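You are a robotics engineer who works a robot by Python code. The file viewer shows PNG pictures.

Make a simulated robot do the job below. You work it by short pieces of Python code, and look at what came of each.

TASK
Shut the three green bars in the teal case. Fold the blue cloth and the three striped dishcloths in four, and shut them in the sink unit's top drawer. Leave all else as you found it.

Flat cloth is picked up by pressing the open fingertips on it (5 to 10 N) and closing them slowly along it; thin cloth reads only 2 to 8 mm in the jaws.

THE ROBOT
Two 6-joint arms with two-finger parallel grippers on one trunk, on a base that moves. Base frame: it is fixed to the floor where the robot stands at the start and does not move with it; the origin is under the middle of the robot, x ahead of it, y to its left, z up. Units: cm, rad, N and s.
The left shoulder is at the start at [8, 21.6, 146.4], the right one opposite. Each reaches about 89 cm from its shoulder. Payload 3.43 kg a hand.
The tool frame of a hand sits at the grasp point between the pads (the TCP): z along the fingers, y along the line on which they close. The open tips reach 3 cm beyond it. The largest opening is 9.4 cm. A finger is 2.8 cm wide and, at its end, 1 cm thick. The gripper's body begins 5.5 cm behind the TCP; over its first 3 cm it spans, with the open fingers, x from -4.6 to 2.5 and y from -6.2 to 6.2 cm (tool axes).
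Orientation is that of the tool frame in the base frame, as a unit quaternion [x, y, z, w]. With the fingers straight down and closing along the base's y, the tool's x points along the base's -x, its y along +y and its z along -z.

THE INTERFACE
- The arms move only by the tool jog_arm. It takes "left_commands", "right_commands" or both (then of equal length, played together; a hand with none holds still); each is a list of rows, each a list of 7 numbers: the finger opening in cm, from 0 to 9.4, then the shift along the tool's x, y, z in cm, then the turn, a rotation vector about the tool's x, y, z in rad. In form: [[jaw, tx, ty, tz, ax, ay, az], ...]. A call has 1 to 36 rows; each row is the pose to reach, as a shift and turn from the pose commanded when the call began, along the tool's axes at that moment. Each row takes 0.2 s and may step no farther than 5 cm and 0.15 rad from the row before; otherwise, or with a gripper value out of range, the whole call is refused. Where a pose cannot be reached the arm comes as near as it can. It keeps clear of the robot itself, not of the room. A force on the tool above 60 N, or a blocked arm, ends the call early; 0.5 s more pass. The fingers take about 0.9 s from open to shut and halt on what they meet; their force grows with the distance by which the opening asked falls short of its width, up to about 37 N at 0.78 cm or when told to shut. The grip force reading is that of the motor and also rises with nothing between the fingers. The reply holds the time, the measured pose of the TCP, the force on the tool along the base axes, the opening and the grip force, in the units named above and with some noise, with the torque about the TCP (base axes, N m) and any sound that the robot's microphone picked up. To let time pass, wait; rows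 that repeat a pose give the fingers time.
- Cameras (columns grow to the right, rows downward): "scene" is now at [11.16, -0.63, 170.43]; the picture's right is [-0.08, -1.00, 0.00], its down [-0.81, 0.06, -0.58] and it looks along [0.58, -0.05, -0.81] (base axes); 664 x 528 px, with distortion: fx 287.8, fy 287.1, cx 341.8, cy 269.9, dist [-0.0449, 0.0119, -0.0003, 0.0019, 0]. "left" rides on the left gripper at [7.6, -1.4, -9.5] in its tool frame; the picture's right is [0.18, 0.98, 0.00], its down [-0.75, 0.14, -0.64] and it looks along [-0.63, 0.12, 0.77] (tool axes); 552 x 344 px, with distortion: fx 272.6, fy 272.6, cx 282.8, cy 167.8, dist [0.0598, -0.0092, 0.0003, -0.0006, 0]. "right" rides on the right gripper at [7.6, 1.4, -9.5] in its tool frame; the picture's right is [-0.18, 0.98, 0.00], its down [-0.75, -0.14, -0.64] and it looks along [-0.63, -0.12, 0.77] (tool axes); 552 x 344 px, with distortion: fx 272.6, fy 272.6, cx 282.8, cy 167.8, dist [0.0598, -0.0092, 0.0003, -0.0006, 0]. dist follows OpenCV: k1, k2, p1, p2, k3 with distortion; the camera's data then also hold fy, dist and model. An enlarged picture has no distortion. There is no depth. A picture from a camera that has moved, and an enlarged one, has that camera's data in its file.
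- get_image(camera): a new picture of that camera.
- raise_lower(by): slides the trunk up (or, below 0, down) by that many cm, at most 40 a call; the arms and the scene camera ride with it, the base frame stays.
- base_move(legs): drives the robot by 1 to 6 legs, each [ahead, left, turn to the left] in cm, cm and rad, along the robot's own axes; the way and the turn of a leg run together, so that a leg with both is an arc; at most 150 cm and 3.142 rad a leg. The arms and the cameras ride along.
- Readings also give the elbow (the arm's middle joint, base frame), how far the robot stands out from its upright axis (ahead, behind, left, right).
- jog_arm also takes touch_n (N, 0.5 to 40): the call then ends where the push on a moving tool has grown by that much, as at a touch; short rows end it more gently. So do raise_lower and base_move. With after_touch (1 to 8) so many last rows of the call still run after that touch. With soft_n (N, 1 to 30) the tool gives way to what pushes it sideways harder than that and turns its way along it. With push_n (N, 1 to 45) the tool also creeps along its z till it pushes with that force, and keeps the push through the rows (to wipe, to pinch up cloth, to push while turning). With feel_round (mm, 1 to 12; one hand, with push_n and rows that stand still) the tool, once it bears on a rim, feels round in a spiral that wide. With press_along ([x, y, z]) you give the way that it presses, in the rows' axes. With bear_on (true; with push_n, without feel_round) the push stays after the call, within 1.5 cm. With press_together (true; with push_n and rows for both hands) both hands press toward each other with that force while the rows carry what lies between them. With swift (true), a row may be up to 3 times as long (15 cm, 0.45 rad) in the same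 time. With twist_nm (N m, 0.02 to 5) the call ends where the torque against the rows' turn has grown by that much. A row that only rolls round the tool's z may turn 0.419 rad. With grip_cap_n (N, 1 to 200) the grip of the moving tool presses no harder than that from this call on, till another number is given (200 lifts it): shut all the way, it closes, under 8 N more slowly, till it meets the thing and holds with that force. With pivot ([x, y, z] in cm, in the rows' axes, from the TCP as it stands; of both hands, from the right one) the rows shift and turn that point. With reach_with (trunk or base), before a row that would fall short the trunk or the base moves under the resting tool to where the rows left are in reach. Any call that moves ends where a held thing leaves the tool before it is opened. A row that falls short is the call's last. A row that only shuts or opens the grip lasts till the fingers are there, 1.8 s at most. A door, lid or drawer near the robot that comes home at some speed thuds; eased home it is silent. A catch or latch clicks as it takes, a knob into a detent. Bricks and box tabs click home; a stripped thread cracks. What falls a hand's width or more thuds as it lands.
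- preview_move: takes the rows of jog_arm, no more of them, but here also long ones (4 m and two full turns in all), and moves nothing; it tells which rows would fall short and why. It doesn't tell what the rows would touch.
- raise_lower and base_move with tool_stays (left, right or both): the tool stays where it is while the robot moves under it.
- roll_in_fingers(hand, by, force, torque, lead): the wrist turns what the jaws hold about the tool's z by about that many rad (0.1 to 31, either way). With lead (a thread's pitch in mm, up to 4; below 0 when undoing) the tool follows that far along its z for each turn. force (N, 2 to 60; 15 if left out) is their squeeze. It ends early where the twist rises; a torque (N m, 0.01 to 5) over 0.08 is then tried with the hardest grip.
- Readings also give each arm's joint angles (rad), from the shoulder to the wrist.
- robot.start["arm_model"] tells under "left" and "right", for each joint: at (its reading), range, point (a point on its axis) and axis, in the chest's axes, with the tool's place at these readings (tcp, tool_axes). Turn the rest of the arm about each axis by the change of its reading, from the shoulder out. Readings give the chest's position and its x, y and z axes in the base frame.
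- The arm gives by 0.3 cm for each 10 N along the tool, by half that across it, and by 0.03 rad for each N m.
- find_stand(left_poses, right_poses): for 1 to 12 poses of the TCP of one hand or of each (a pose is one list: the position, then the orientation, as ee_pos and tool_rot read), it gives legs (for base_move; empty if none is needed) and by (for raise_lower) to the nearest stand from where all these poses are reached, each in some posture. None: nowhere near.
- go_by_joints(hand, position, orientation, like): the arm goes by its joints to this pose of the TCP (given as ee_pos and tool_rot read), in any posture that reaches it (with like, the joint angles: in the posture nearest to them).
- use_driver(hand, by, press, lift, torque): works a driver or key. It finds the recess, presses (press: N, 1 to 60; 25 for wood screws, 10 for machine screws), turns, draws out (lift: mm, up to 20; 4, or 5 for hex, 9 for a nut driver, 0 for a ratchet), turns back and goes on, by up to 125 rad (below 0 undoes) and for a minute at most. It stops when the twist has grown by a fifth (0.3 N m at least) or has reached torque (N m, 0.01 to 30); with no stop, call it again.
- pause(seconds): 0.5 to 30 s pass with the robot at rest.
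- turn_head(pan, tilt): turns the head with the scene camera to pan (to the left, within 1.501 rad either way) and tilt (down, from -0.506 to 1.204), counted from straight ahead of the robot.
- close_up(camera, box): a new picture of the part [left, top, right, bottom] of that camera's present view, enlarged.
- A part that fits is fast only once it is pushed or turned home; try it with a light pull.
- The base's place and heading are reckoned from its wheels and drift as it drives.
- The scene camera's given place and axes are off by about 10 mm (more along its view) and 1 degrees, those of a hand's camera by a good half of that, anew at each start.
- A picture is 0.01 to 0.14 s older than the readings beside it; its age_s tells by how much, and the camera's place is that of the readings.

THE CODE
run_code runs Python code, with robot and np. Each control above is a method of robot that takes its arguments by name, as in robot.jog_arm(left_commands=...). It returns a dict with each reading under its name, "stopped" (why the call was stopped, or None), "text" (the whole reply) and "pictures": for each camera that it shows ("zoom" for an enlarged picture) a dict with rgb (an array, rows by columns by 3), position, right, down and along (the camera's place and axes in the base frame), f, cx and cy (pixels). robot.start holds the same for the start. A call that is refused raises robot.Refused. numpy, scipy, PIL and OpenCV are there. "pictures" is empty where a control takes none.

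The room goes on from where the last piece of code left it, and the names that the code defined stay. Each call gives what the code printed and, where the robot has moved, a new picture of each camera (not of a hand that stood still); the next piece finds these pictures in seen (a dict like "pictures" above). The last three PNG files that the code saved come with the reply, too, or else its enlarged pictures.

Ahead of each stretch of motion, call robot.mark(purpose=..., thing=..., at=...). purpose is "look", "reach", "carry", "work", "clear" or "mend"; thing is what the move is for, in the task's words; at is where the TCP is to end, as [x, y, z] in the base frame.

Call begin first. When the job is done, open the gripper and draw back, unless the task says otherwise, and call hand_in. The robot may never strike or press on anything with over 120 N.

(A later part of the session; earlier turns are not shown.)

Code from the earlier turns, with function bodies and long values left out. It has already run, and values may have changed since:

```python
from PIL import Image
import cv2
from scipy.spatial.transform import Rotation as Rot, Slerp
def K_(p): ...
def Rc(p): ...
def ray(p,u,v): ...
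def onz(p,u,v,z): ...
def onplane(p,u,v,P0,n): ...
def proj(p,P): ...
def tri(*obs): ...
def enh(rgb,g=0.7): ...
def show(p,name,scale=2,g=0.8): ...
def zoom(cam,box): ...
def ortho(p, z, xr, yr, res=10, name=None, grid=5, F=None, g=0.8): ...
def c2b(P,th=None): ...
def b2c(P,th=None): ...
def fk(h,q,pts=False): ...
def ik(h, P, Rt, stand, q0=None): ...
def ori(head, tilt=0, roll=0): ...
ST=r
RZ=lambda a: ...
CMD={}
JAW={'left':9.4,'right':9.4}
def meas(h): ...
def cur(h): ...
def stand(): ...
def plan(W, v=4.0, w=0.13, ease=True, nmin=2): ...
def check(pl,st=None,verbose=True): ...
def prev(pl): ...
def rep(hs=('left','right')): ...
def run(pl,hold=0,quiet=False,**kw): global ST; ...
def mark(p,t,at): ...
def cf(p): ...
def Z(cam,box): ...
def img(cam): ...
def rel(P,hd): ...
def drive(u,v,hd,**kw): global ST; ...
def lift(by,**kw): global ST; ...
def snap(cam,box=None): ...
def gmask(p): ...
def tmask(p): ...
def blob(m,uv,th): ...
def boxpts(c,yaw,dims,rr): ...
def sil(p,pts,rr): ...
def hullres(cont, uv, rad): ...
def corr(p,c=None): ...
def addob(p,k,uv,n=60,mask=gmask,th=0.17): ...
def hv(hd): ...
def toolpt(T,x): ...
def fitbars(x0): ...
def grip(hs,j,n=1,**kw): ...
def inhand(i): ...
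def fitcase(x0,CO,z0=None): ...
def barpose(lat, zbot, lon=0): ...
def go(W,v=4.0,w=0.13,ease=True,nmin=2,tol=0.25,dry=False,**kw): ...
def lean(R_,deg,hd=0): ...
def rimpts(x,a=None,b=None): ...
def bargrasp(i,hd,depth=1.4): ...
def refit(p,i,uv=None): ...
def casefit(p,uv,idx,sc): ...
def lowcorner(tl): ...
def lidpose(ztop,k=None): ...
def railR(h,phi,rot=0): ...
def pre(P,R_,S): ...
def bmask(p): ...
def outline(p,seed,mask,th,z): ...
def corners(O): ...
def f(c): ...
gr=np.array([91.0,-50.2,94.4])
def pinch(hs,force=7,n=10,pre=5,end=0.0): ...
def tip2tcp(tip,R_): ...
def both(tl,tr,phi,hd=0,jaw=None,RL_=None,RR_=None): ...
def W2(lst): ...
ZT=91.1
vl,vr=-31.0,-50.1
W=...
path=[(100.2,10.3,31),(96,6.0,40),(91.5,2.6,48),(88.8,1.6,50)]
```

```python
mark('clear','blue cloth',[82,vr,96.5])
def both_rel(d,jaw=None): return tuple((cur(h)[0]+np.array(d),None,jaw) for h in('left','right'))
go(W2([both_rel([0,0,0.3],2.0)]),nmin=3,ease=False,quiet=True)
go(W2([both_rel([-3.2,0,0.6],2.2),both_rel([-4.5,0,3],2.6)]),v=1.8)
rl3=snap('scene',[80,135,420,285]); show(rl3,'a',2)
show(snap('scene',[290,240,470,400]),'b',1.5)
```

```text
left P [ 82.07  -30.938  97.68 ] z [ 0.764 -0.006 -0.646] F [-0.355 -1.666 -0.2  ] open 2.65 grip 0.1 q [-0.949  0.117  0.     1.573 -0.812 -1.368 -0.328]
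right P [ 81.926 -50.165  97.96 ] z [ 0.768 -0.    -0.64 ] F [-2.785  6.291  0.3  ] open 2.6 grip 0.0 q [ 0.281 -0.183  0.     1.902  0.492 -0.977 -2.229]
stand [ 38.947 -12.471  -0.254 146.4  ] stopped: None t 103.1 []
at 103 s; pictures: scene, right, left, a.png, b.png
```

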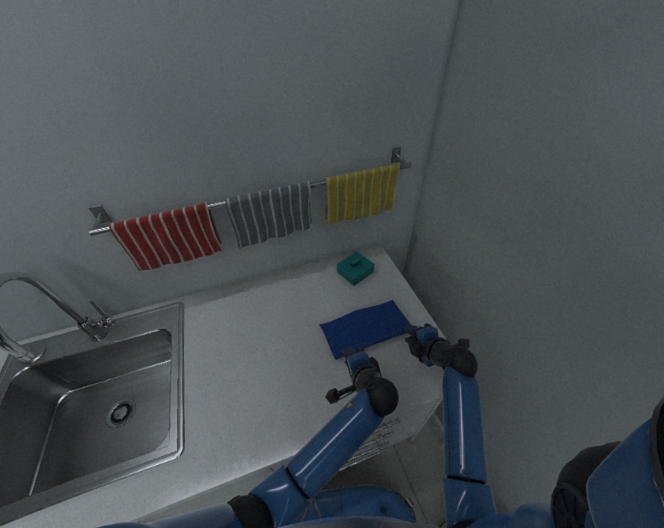

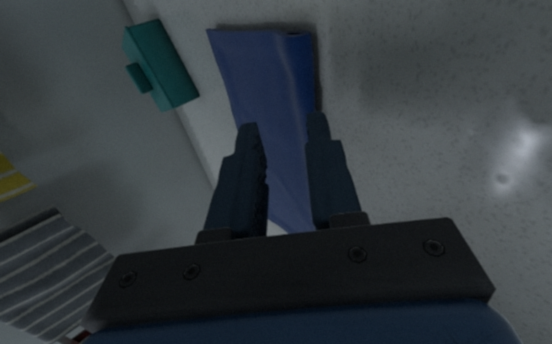

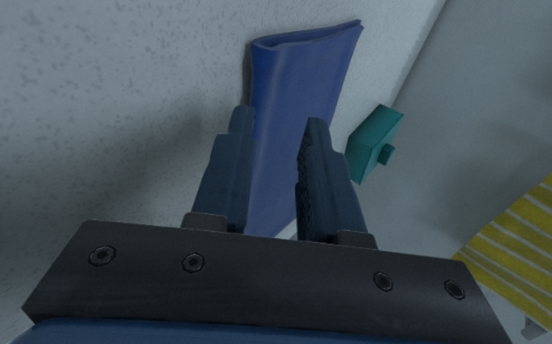

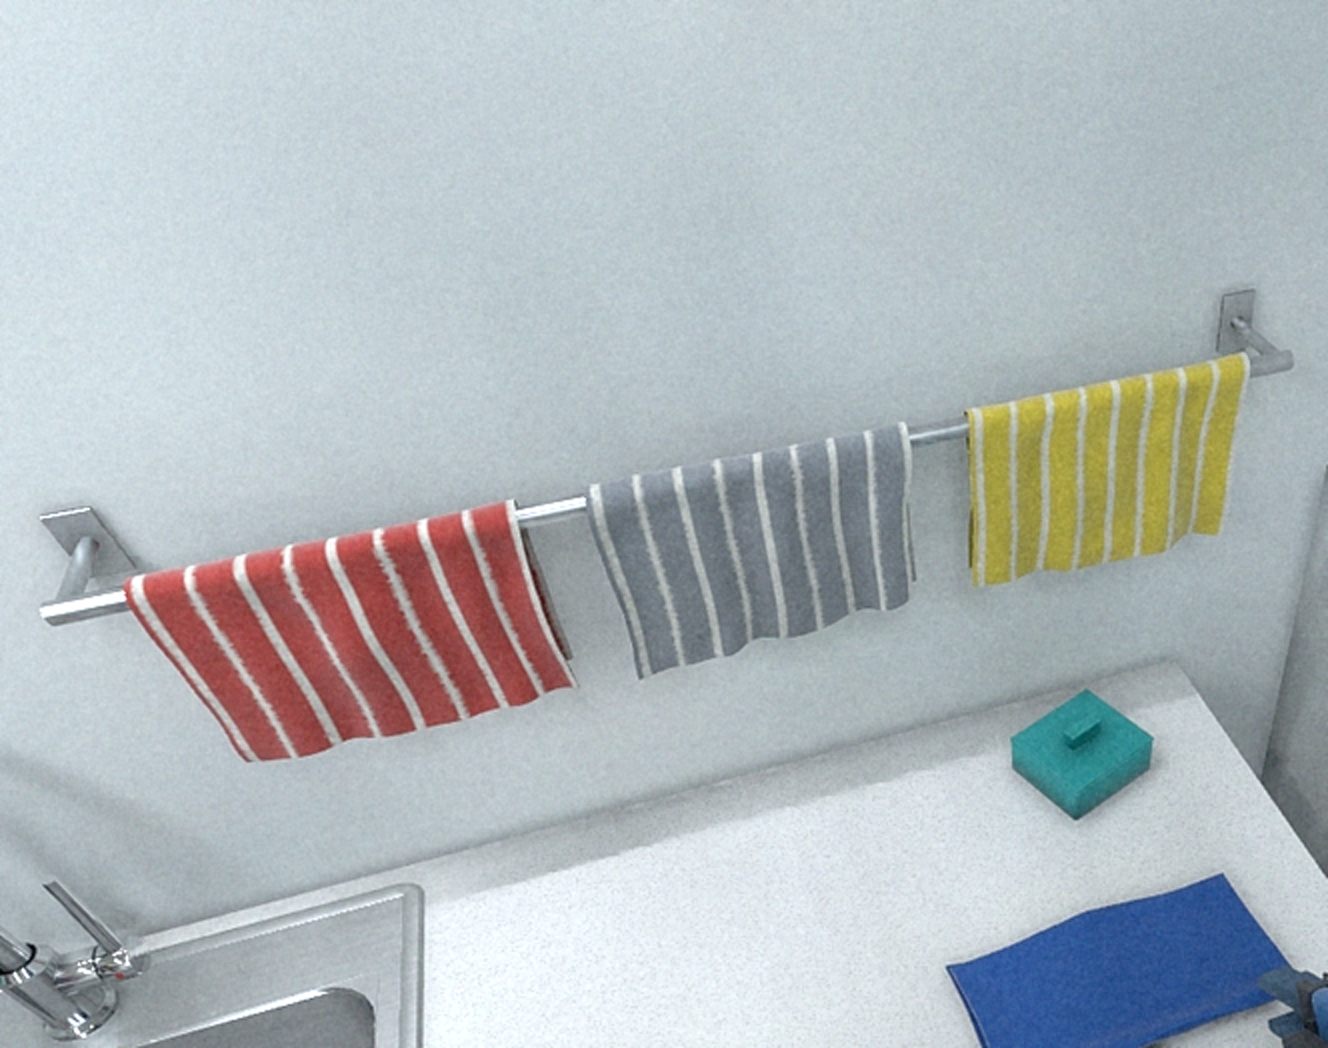

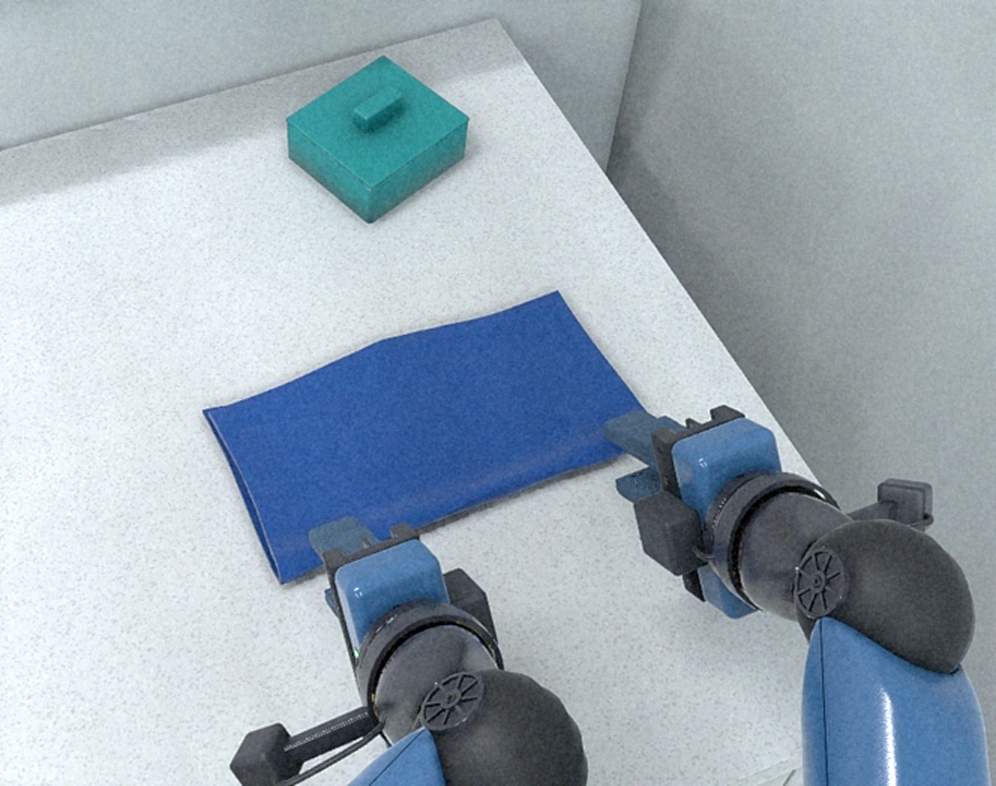

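```python
q=corr(rl3)
print('rail',[onplane(q,u/2,v/2,[121.3,0,0],[1,0,0]) for u,v in((44,618),(552,510),(938,433),(1292,359))])
EXT={}
for n,(a_,b_) in dict(red=((125,590),(516,512)),grey=((587,497),(908,434)),yellow=((966,421),(1250,364))).items():
    EXT[n]=[onplane(q,u/2,v/2,[121.0,0,0],[1,0,0])[1] for u,v in(a_,b_)]; print(n,np.array(EXT[n]))
RAIL=np.array([121.3,0,128.5])
def railpose(h,v,phi,rot,depth,jaw):
    R_=railR(h,phi,rot); return (RAIL+[0,v,0]+(depth-3)*R_[:,2],R_,jaw)
def railboth(vc,phi,rots,depth,jaw,half=8.3): return (railpose('left',vc+half,phi,rots[0],depth,jaw),railpose('right',vc-half,phi,rots[1],depth,jaw))
vg=np.mean(EXT['grey']); PH=42; RO=(0,0)
for n,phi,ro in (('grey',42,(0,0)),('grey',36,(0,0)),('yellow',46,(-22,0)),('yellow',50,(-20,0)),('red',48,(0,25)),('red',52,(0,22))):
    o=[]
    for h,(P,R_,_) in zip(('left','right'),railboth(np.mean(EXT[n]),phi,ro,0.9,4)):
        qq,e,pp=ik(h,P,R_,stand(),ST[h+'_joint angles']); o.append('%s e%.2f el%.2f'%(h,e,qq[3]))
    print(n,phi,ro,o)
W=W2([both([96,vg+4,118],[96,vg-15,118],55,jaw=4),railboth(vg,PH+4,RO,-9,4.6),railboth(vg,PH,RO,-3.2,4.6)])
_=go(W,v=4.2,dry=True)
```

```text
rail [array([121.3  ,  22.617, 128.096]), array([121.3  ,  -8.043, 128.358]), array([121.3  , -36.073, 128.181]), array([121.3  , -66.686, 128.293])]
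red [17.585 -5.841]
grey [-10.546 -33.673]
yellow [-38.242 -62.52 ]
grey 42 (0, 0) ['left e0.00 el1.35', 'right e0.00 el0.84']
grey 36 (0, 0) ['left e0.00 el1.25', 'right e0.00 el0.63']
yellow 46 (-22, 0) ['left e0.00 el0.56', 'right e0.00 el0.44']
yellow 50 (-20, 0) ['left e0.00 el0.63', 'right e0.00 el0.62']
red 48 (0, 25) ['left e0.00 el1.59', 'right e0.57 el0.22']
red 52 (0, 22) ['left e0.00 el1.63', 'right e0.00 el0.34']
left n 17 err 0.00 row 10 wrist min -1.84 max -1.39 elbow 1.48..2.20 q end [-0.12   0.918  0.     1.484 -0.25  -1.701 -1.32 ]
right n 17 err 0.00 row 12 wrist min -1.66 max -0.98 elbow 1.06..2.19 q end [-0.334  1.107  0.     1.061 -0.053 -1.437 -1.505]
left rows 17 ik err 0.00 max dq 0.14 q end [-0.12   0.918  0.     1.484 -0.25  -1.701 -1.32 ] elbow [ 80.979  -4.976 127.359] arm low over counter 111.6 cam low 104.8
right rows 17 ik err 0.00 max dq 0.19 q end [-0.334  1.107  0.     1.061 -0.053 -1.437 -1.505] elbow [ 75.205 -32.652 133.531] arm low over counter 111.8 cam low 104.8
every row is in reach
at 103 s; pictures: scene
```

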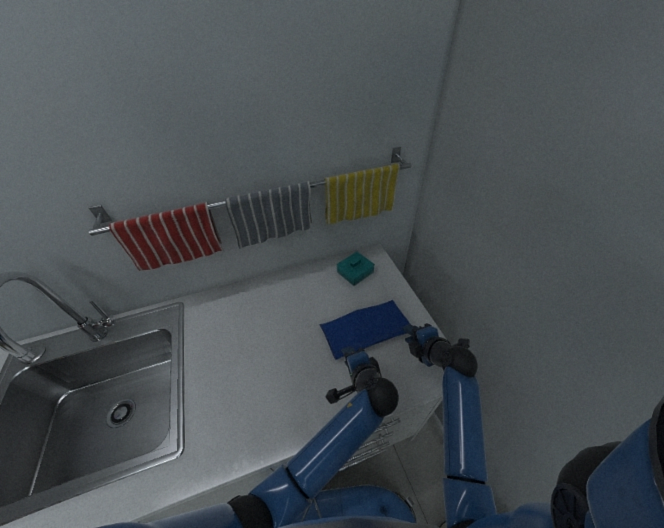

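```python
PH=36
RAIL=np.array([121.3,0,128.35])
W=W2([both([97,vg+3,118],[97,vg-15,118],52,jaw=4),both([113.5,vg+8,131.5],[113.5,vg-8.8,131.5],41,jaw=4.6),railboth(vg,PH,RO,-3.8,4.6)])
mark('reach','grey striped dishcloth',railboth(vg,PH,RO,0.8,4.6)[1][0])
go(W,v=4.2)
HL=snap('left');HR=snap('right'); show(HL,'left',2); show(HR,'right',2)
sa=snap('scene',[190,130,370,270]); show(sa,'a',1.5)
```

```text
left P [117.329 -13.604 133.46 ] z [ 0.586  0.004 -0.811] F [ 0.542 -1.094  3.   ] open 4.53 grip 0.0 q [-0.105  0.991  0.     1.391 -0.216 -1.785 -1.316]
right P [117.218 -30.55  133.92 ] z [ 0.588 -0.002 -0.809] F [-2.684  4.96   0.2  ] open 4.51 grip 0.1 q [-0.33   1.206  0.     0.92  -0.047 -1.499 -1.503]
stand [ 38.923 -12.497  -0.254 146.4  ] stopped: None t 106.9 []
at 107 s; pictures: scene, right, left, left.png, right.png, a.png
```

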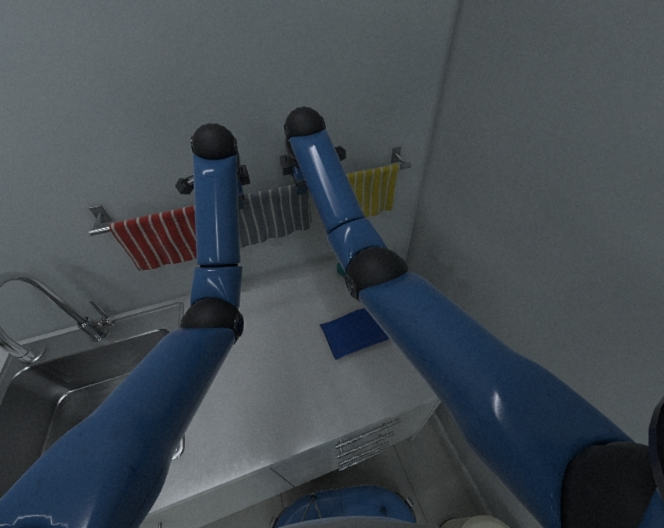

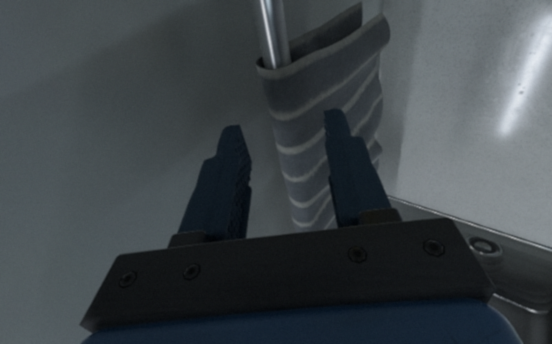

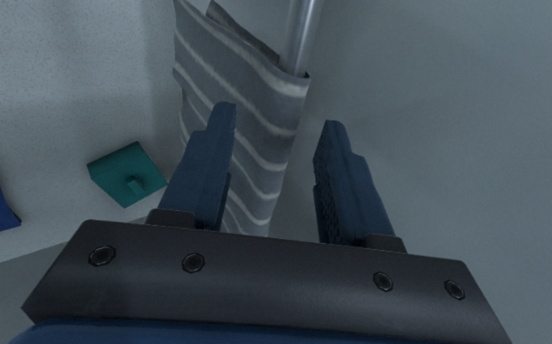

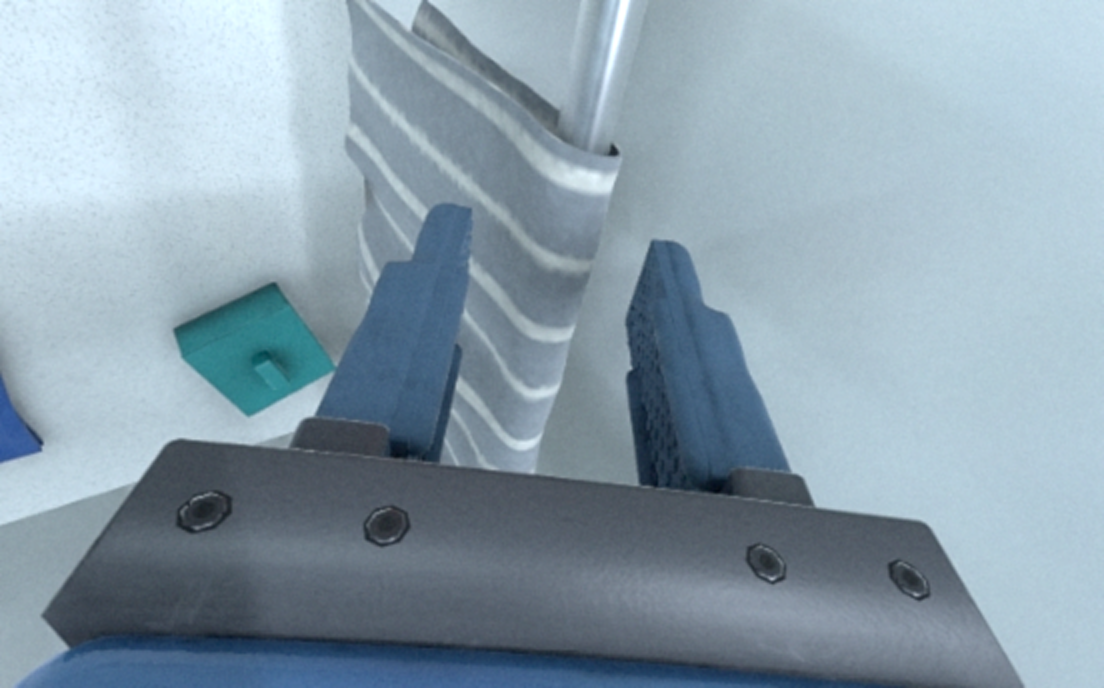

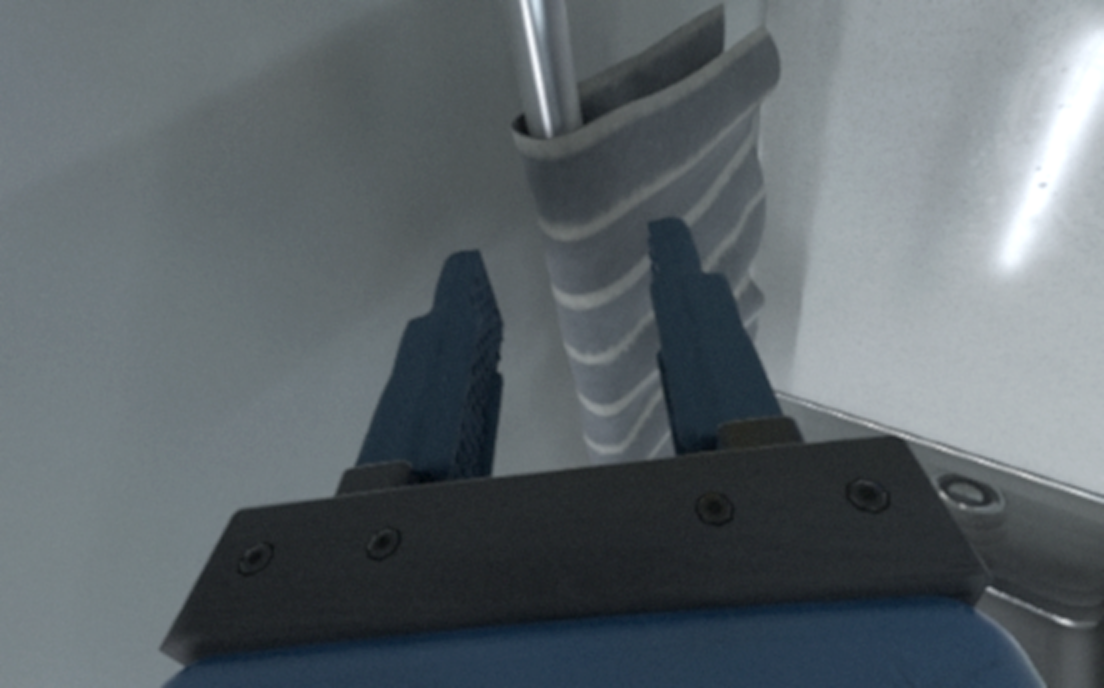

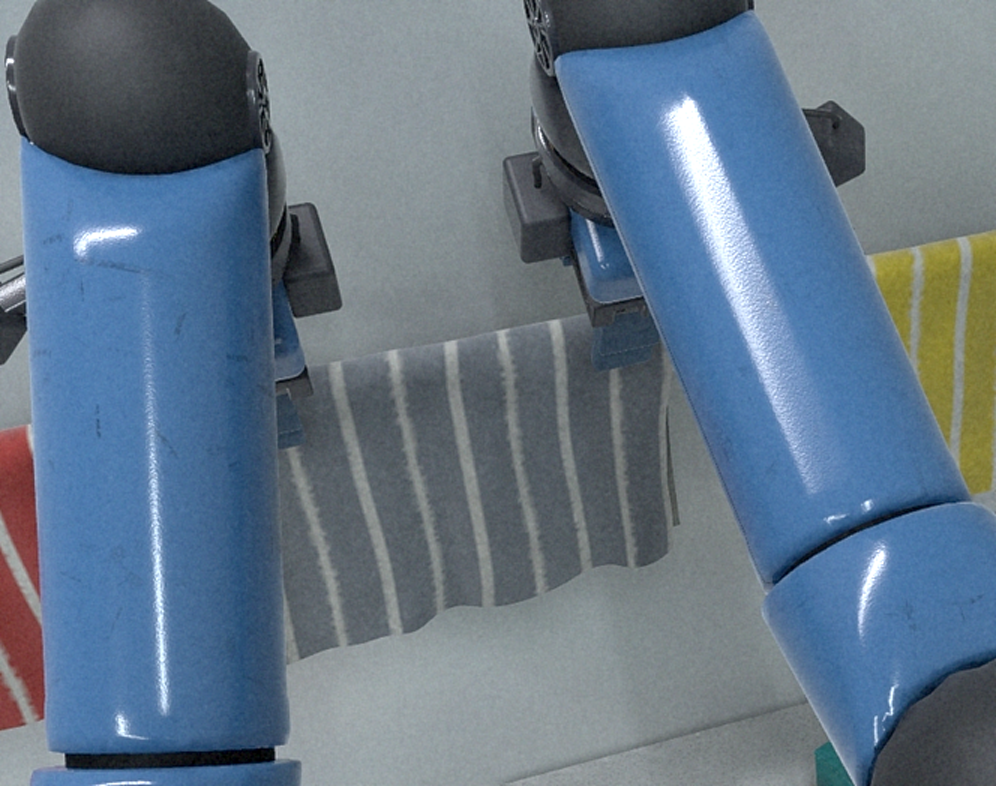

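```python
qL,qR=corr(HL),corr(HR)
print('by edge v',onplane(qL,587/2,133/2,[0,EXT['grey'][0],0],[0,1,0]),onplane(qR,552/2,120/2,[0,EXT['grey'][1],0],[0,1,0]))
print('tri',tri((qL,587/2,133/2),(corr(rl3),587/2,503/2)),tri((qR,552/2,120/2),(corr(rl3),908/2,440/2)))
for qq,(a_,b_) in ((qL,((573,60),(634,60))),(qR,((518,60),(574,60)))):
    o,r1=ray(qq,a_[0]/2,a_[1]/2);o,r2=ray(qq,b_[0]/2,b_[1]/2); X=onz(qq,(a_[0]+b_[0])/4,30,128.4); print('dia',np.arccos(r1@r2)*np.linalg.norm(X-o),X)
for h,p,nm in(('left',HL,'left'),('right',HR,'right')):
    im=cv2.resize(enh(p['rgb']),None,fx=2,fy=2)
    for u,v in proj(corr(p),[RAIL+[0,v,0] for v in np.arange(-40,-4,1.)]): cv2.circle(im,(int(np.clip(u*2,-9e3,9e3)),int(np.clip(v*2,-9e3,9e3))),2,(255,0,0),-1)
    Image.fromarray(im).save(nm+'.png')
```

```text
by edge v [120.303 -10.546 129.66 ] [121.521 -33.673 128.059]
tri (array([120.619, -10.605, 129.007]), [0.26, 0.26]) (array([121.467, -33.712, 128.06 ]), [0.05, 0.05])
dia 1.6064573737933152 [121.478  -9.192 128.4  ]
dia 1.571819783635642 [121.039 -35.471 128.4  ]
at 107 s; pictures: left.png, right.png
```

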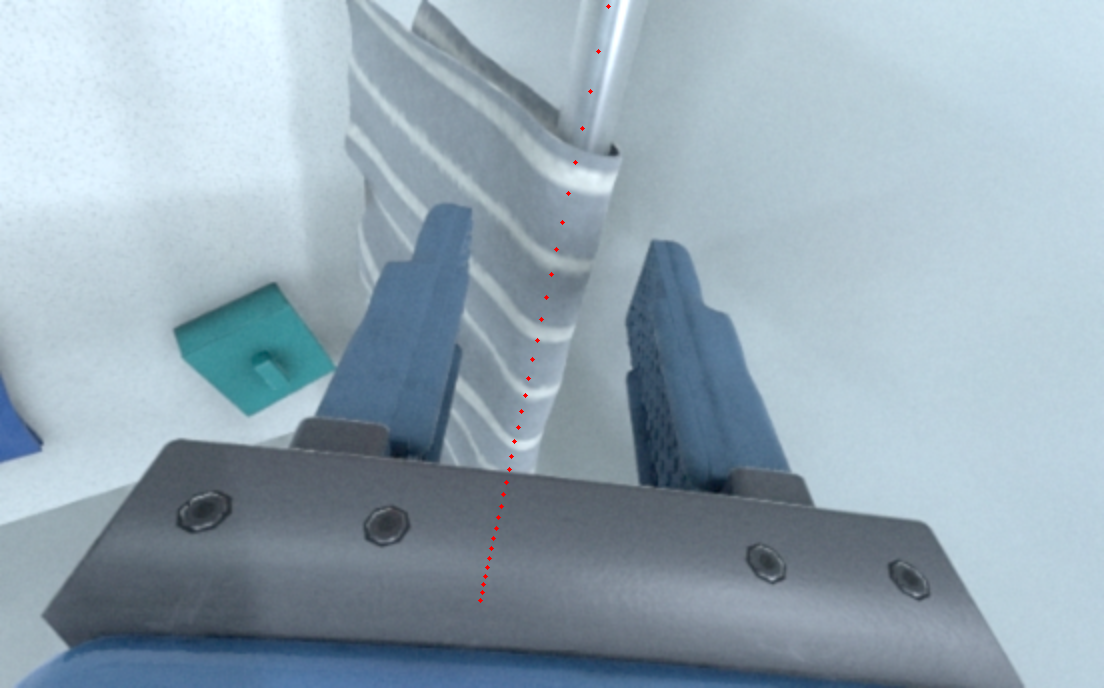

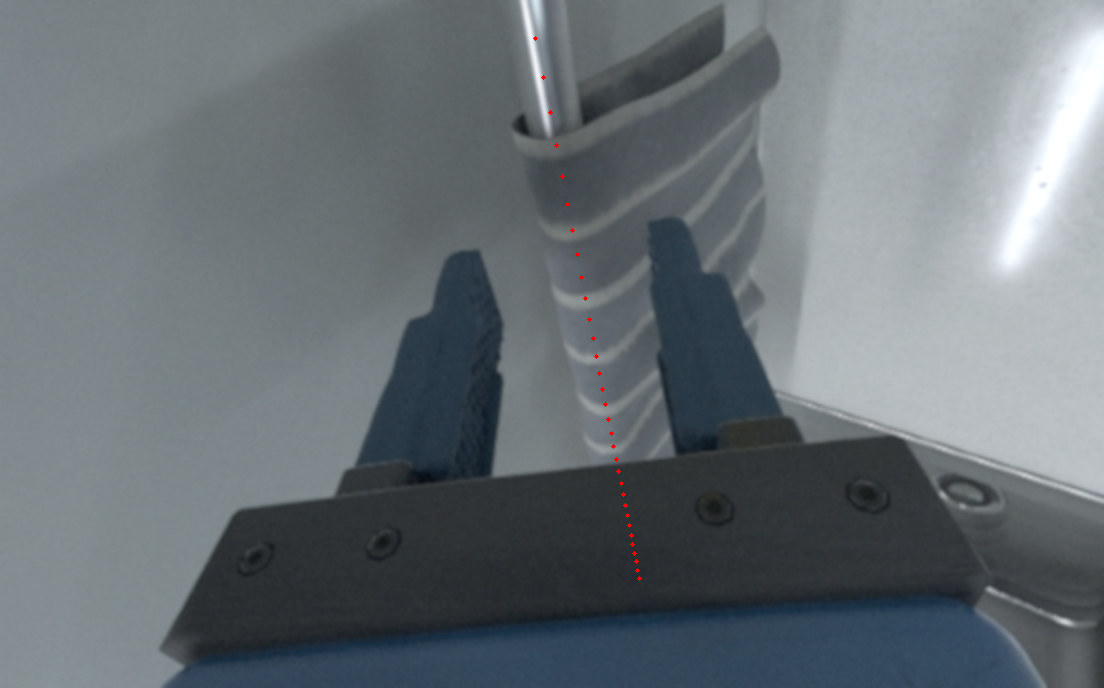

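```python
def cur(h):
    P,R_=meas(h)
    if h in CMD:
        Pc,Rc_=CMD[h]
        if np.linalg.norm(Pc-P)<0.18 and Rot.from_matrix(Rc_@R_.T).magnitude()<0.012: return Pc,Rc_
    return P,R_
RAIL=np.array([121.3,0,128.4])
go(W2([railboth(vg,PH,RO,0.9,3.8)]),v=1.3)
mark('work','grey striped dishcloth',railboth(vg,PH,RO,-3,0)[1][0])
grip(['left','right'],0,grip_cap_n=5)
def views(box=None,hb=[130,20,430,210],hs=('left','right')):
    out=[]
    for c in hs: 
        p=snap(c,hb) if hb is not None else snap(c); show(p,c,1.7); out.append(p)
    if box is not None: p=snap('scene',box); show(p,'a',1.5); out.append(p)
    return out
_=views([190,130,370,270])
```

```text
left P [120.153 -13.791 130.03 ] z [ 0.59  -0.005 -0.807] F [ 1.545 -1.145  1.5  ] open 3.84 grip 0.1 q [-0.091  0.99   0.     1.258 -0.197 -1.642 -1.304]
right P [120.003 -30.529 130.14 ] z [ 0.586 -0.002 -0.811] F [-2.139  5.889  1.7  ] open 3.91 grip 0.0 q [-0.328  1.276  0.     0.646 -0.047 -1.295 -1.497]
stand [ 38.987 -12.477  -0.254 146.4  ] stopped: None t 108.4 []
left P [120.128 -13.757 130.09 ] z [ 0.586 -0.003 -0.811] F [-1.238 -0.823  0.7  ] open 1.91 grip 7.1 q [-0.089  0.993  0.     1.251 -0.197 -1.644 -1.307]
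right P [119.894 -30.513 130.03 ] z [ 0.583 -0.005 -0.812] F [-6.97   3.387  1.   ] open 1.91 grip 5.7 q [-0.328  1.276  0.     0.639 -0.049 -1.295 -1.494]
stand [ 38.908 -12.465  -0.254 146.39 ] stopped: None t 110.9 []
at 111 s; pictures: scene, right, left, left.png, right.png, a.png
```

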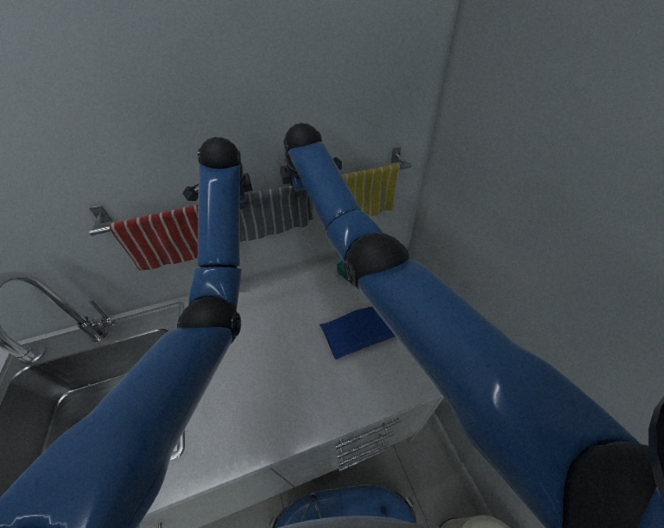

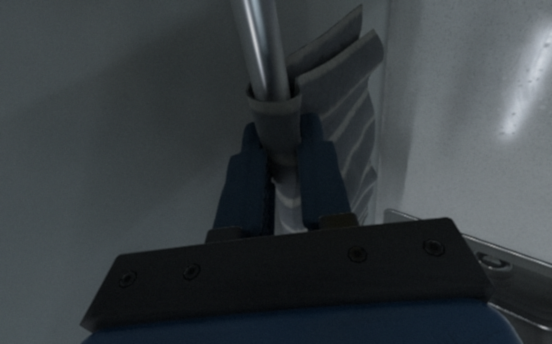

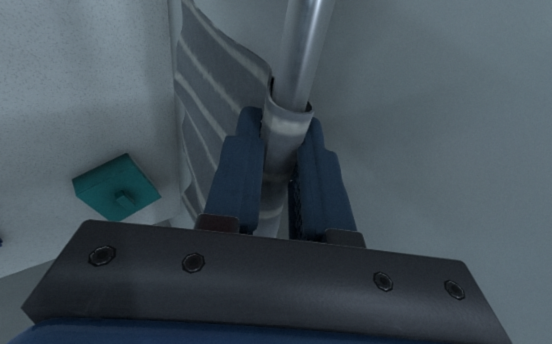

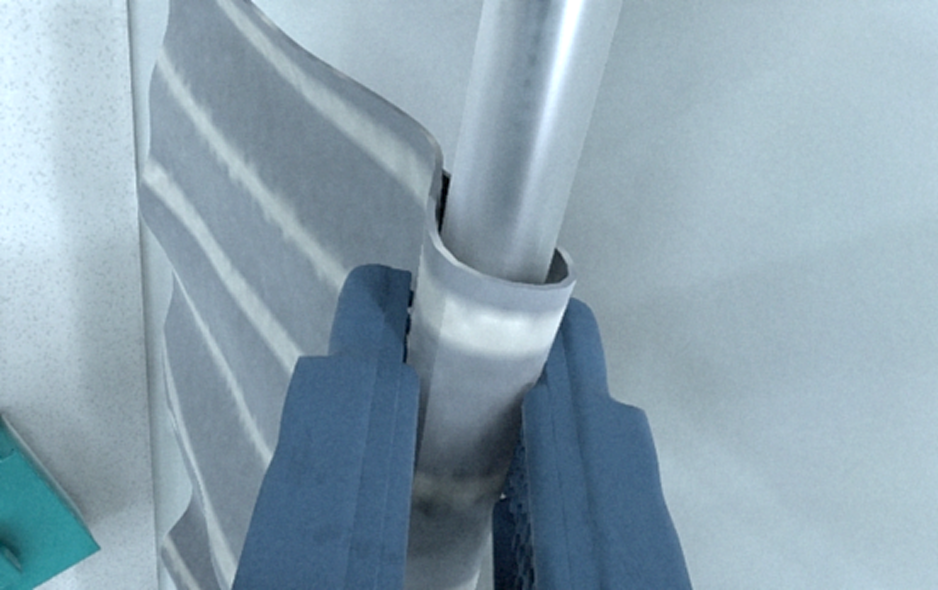

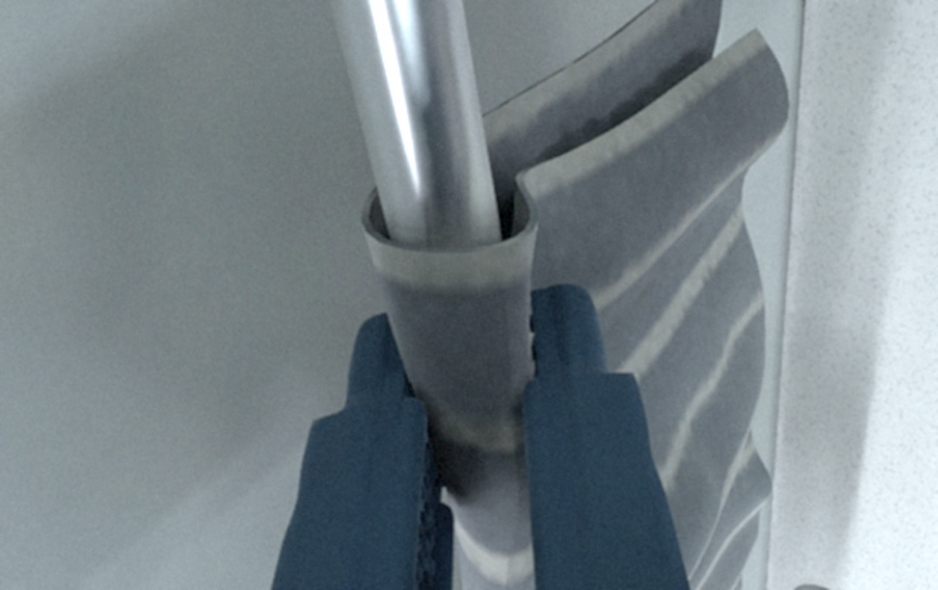

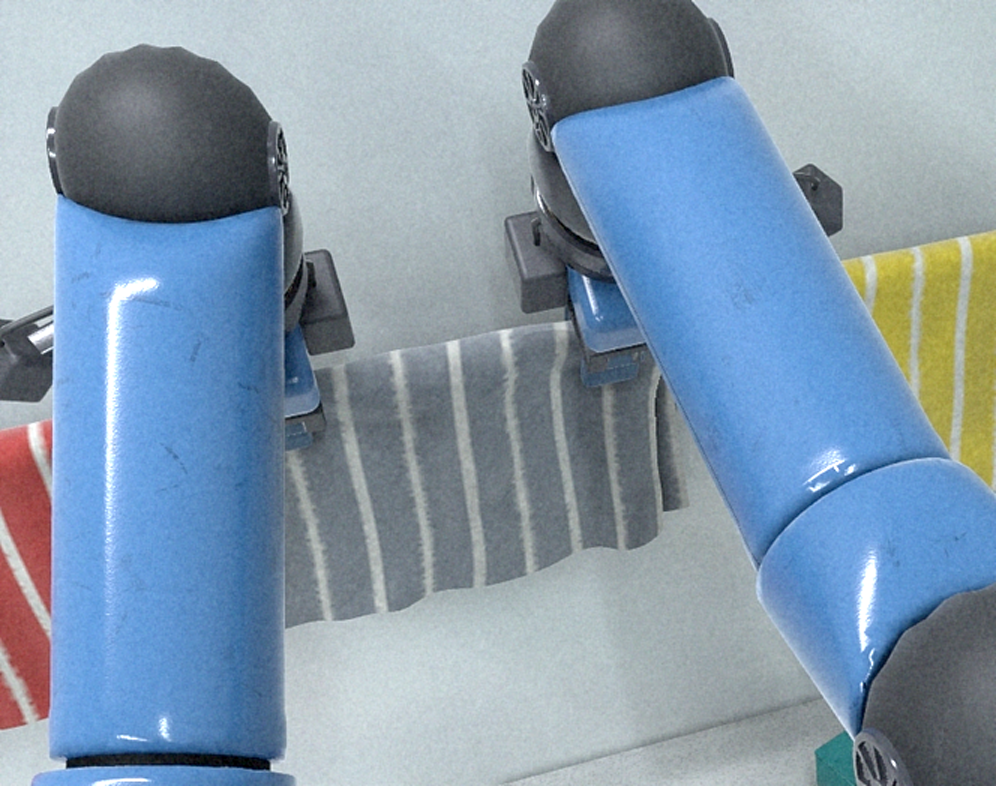

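```python
def back(hs,d,n,**kw):
    pl={}
    for h in hs:
        P,R_=cur(h); ds=np.linspace(0,d,n+1)[1:]
        pl[h]=dict(rows=np.array([[JAW[h],0,0,-x,0,0,0] for x in ds]),P=[P-d*R_[:,2]],R=[R_])
    return run(pl,**kw)
back(['left','right'],2.4,12)
_=views([190,130,370,270])
```

```text
left P [118.735 -13.869 132.06 ] z [ 0.584 -0.007 -0.812] F [-1.558 -0.269  4.1  ] open 1.22 grip 6.9 q [-0.099  0.997  0.     1.321 -0.201 -1.717 -1.312]
right P [118.641 -30.504 132.58 ] z [ 0.603  0.    -0.798] F [-0.024  5.162  9.1  ] open 0.28 grip 30.4 q [-0.328  1.225  0.     0.822 -0.045 -1.403 -1.504]
stand [ 38.891 -12.442  -0.254 146.41 ] stopped: None t 116.1 []
at 117 s; pictures: scene, right, left, left.png, right.png, a.png
```

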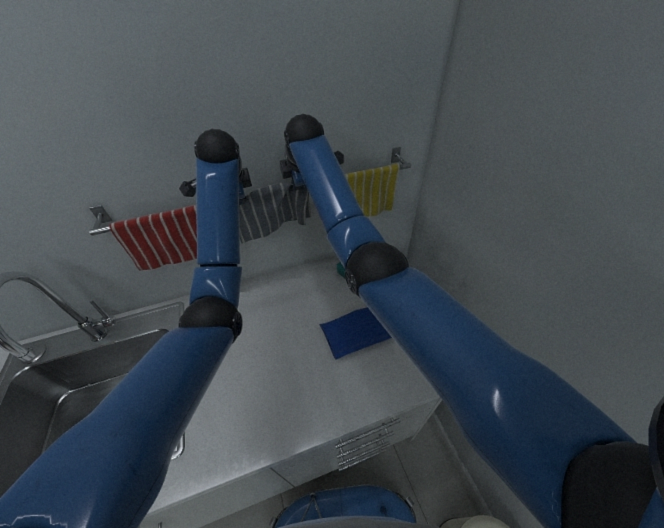

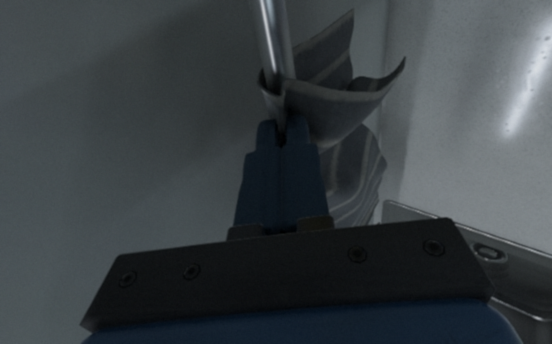

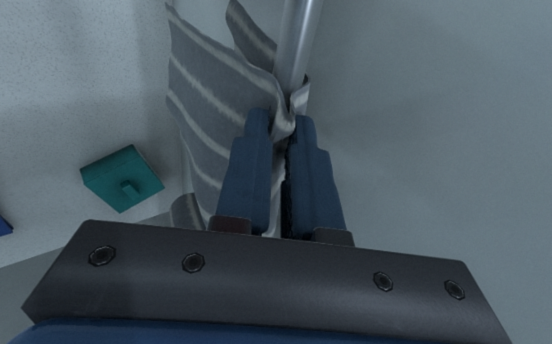

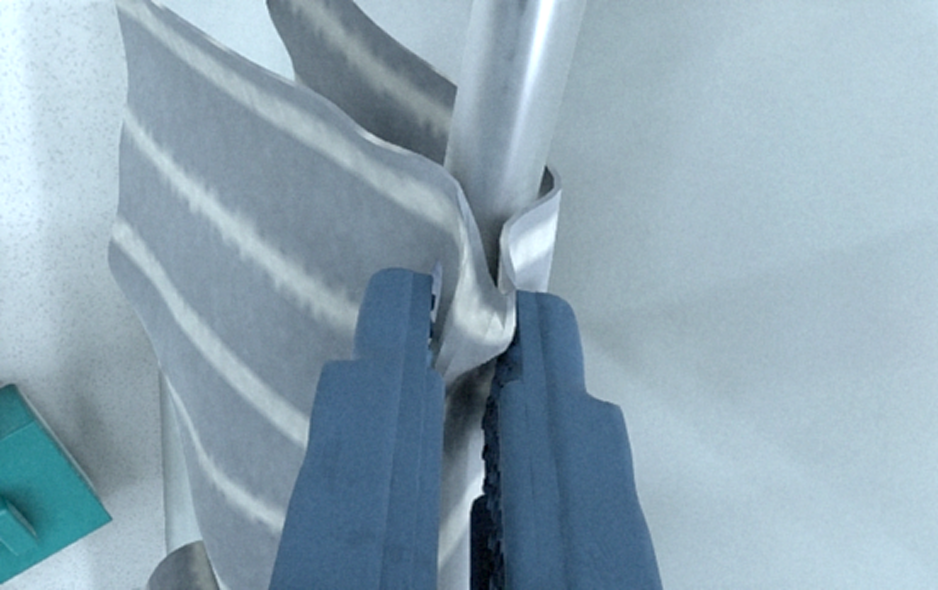

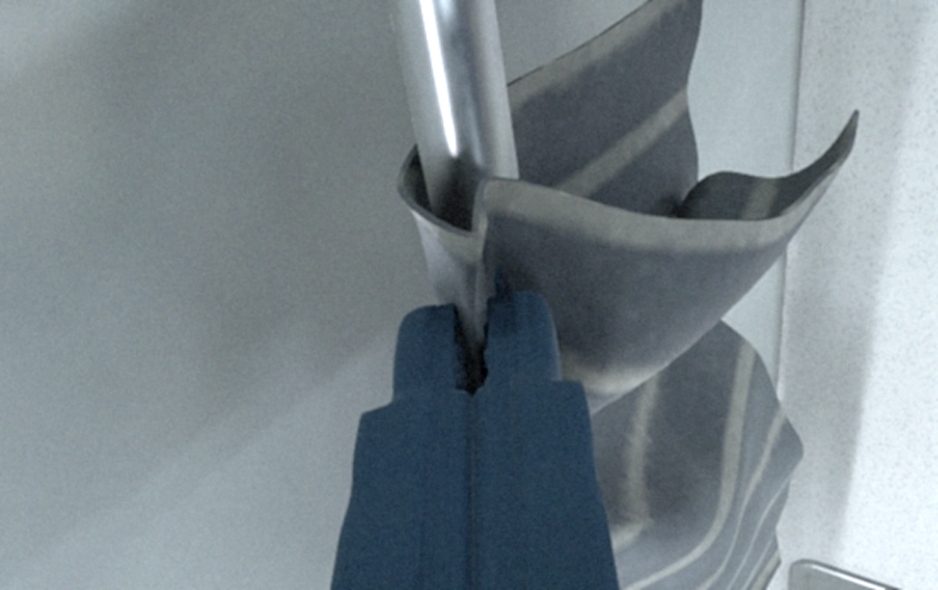

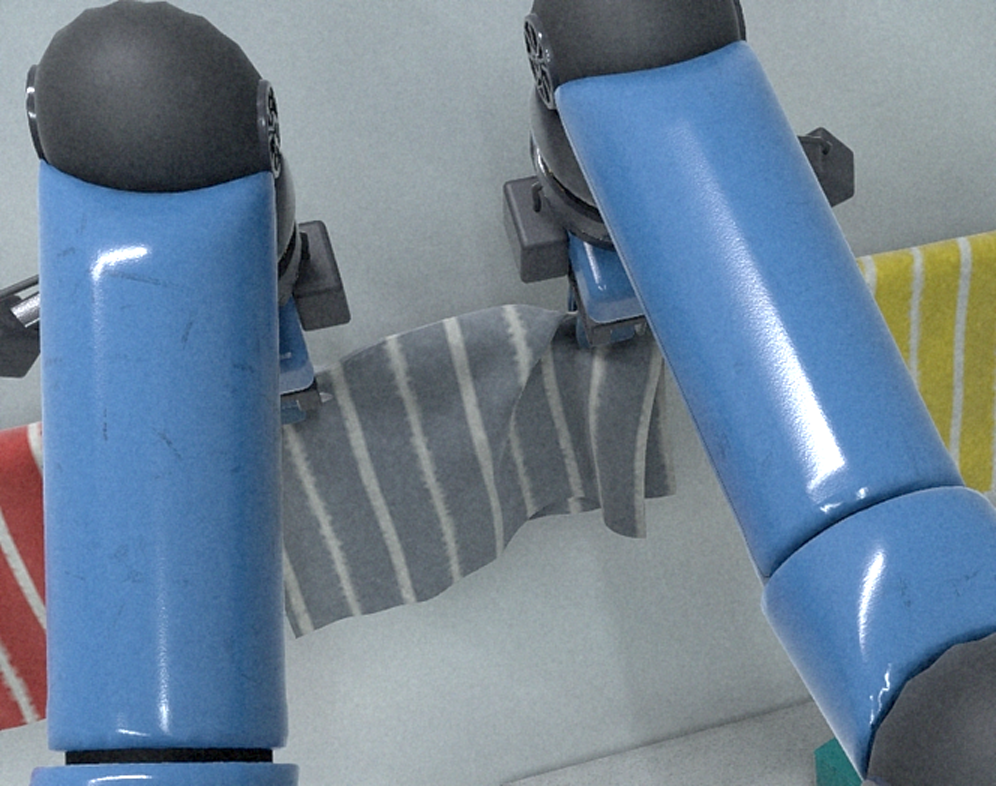

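```python
pl={}
for h,d in (('left',1.4),('right',1.4)):
    P,R_=cur(h); ds=np.linspace(0,d,6)[1:]
    pl[h]=dict(rows=np.array([[0,0,0,-x,0,0,0] for x in ds]),P=[P-d*R_[:,2]],R=[R_])
run(pl); CMD.clear()
_=views([190,130,370,270])
```

```text
left P [117.942 -13.829 133.22 ] z [ 0.584 -0.003 -0.812] F [ 1.087 -0.165  0.6  ] open 1.2 grip 6.2 q [-0.103  0.998  0.     1.365 -0.206 -1.763 -1.319]
right P [117.791 -30.577 133.22 ] z [ 0.586  0.002 -0.811] F [-2.601  4.846  1.2  ] open 0.3 grip 3.5 q [-0.328  1.213  0.     0.88  -0.042 -1.468 -1.508]
stand [ 39.019 -12.461  -0.254 146.39 ] stopped: None t 119.9 []
at 121 s; pictures: scene, right, left, left.png, right.png, a.png
```

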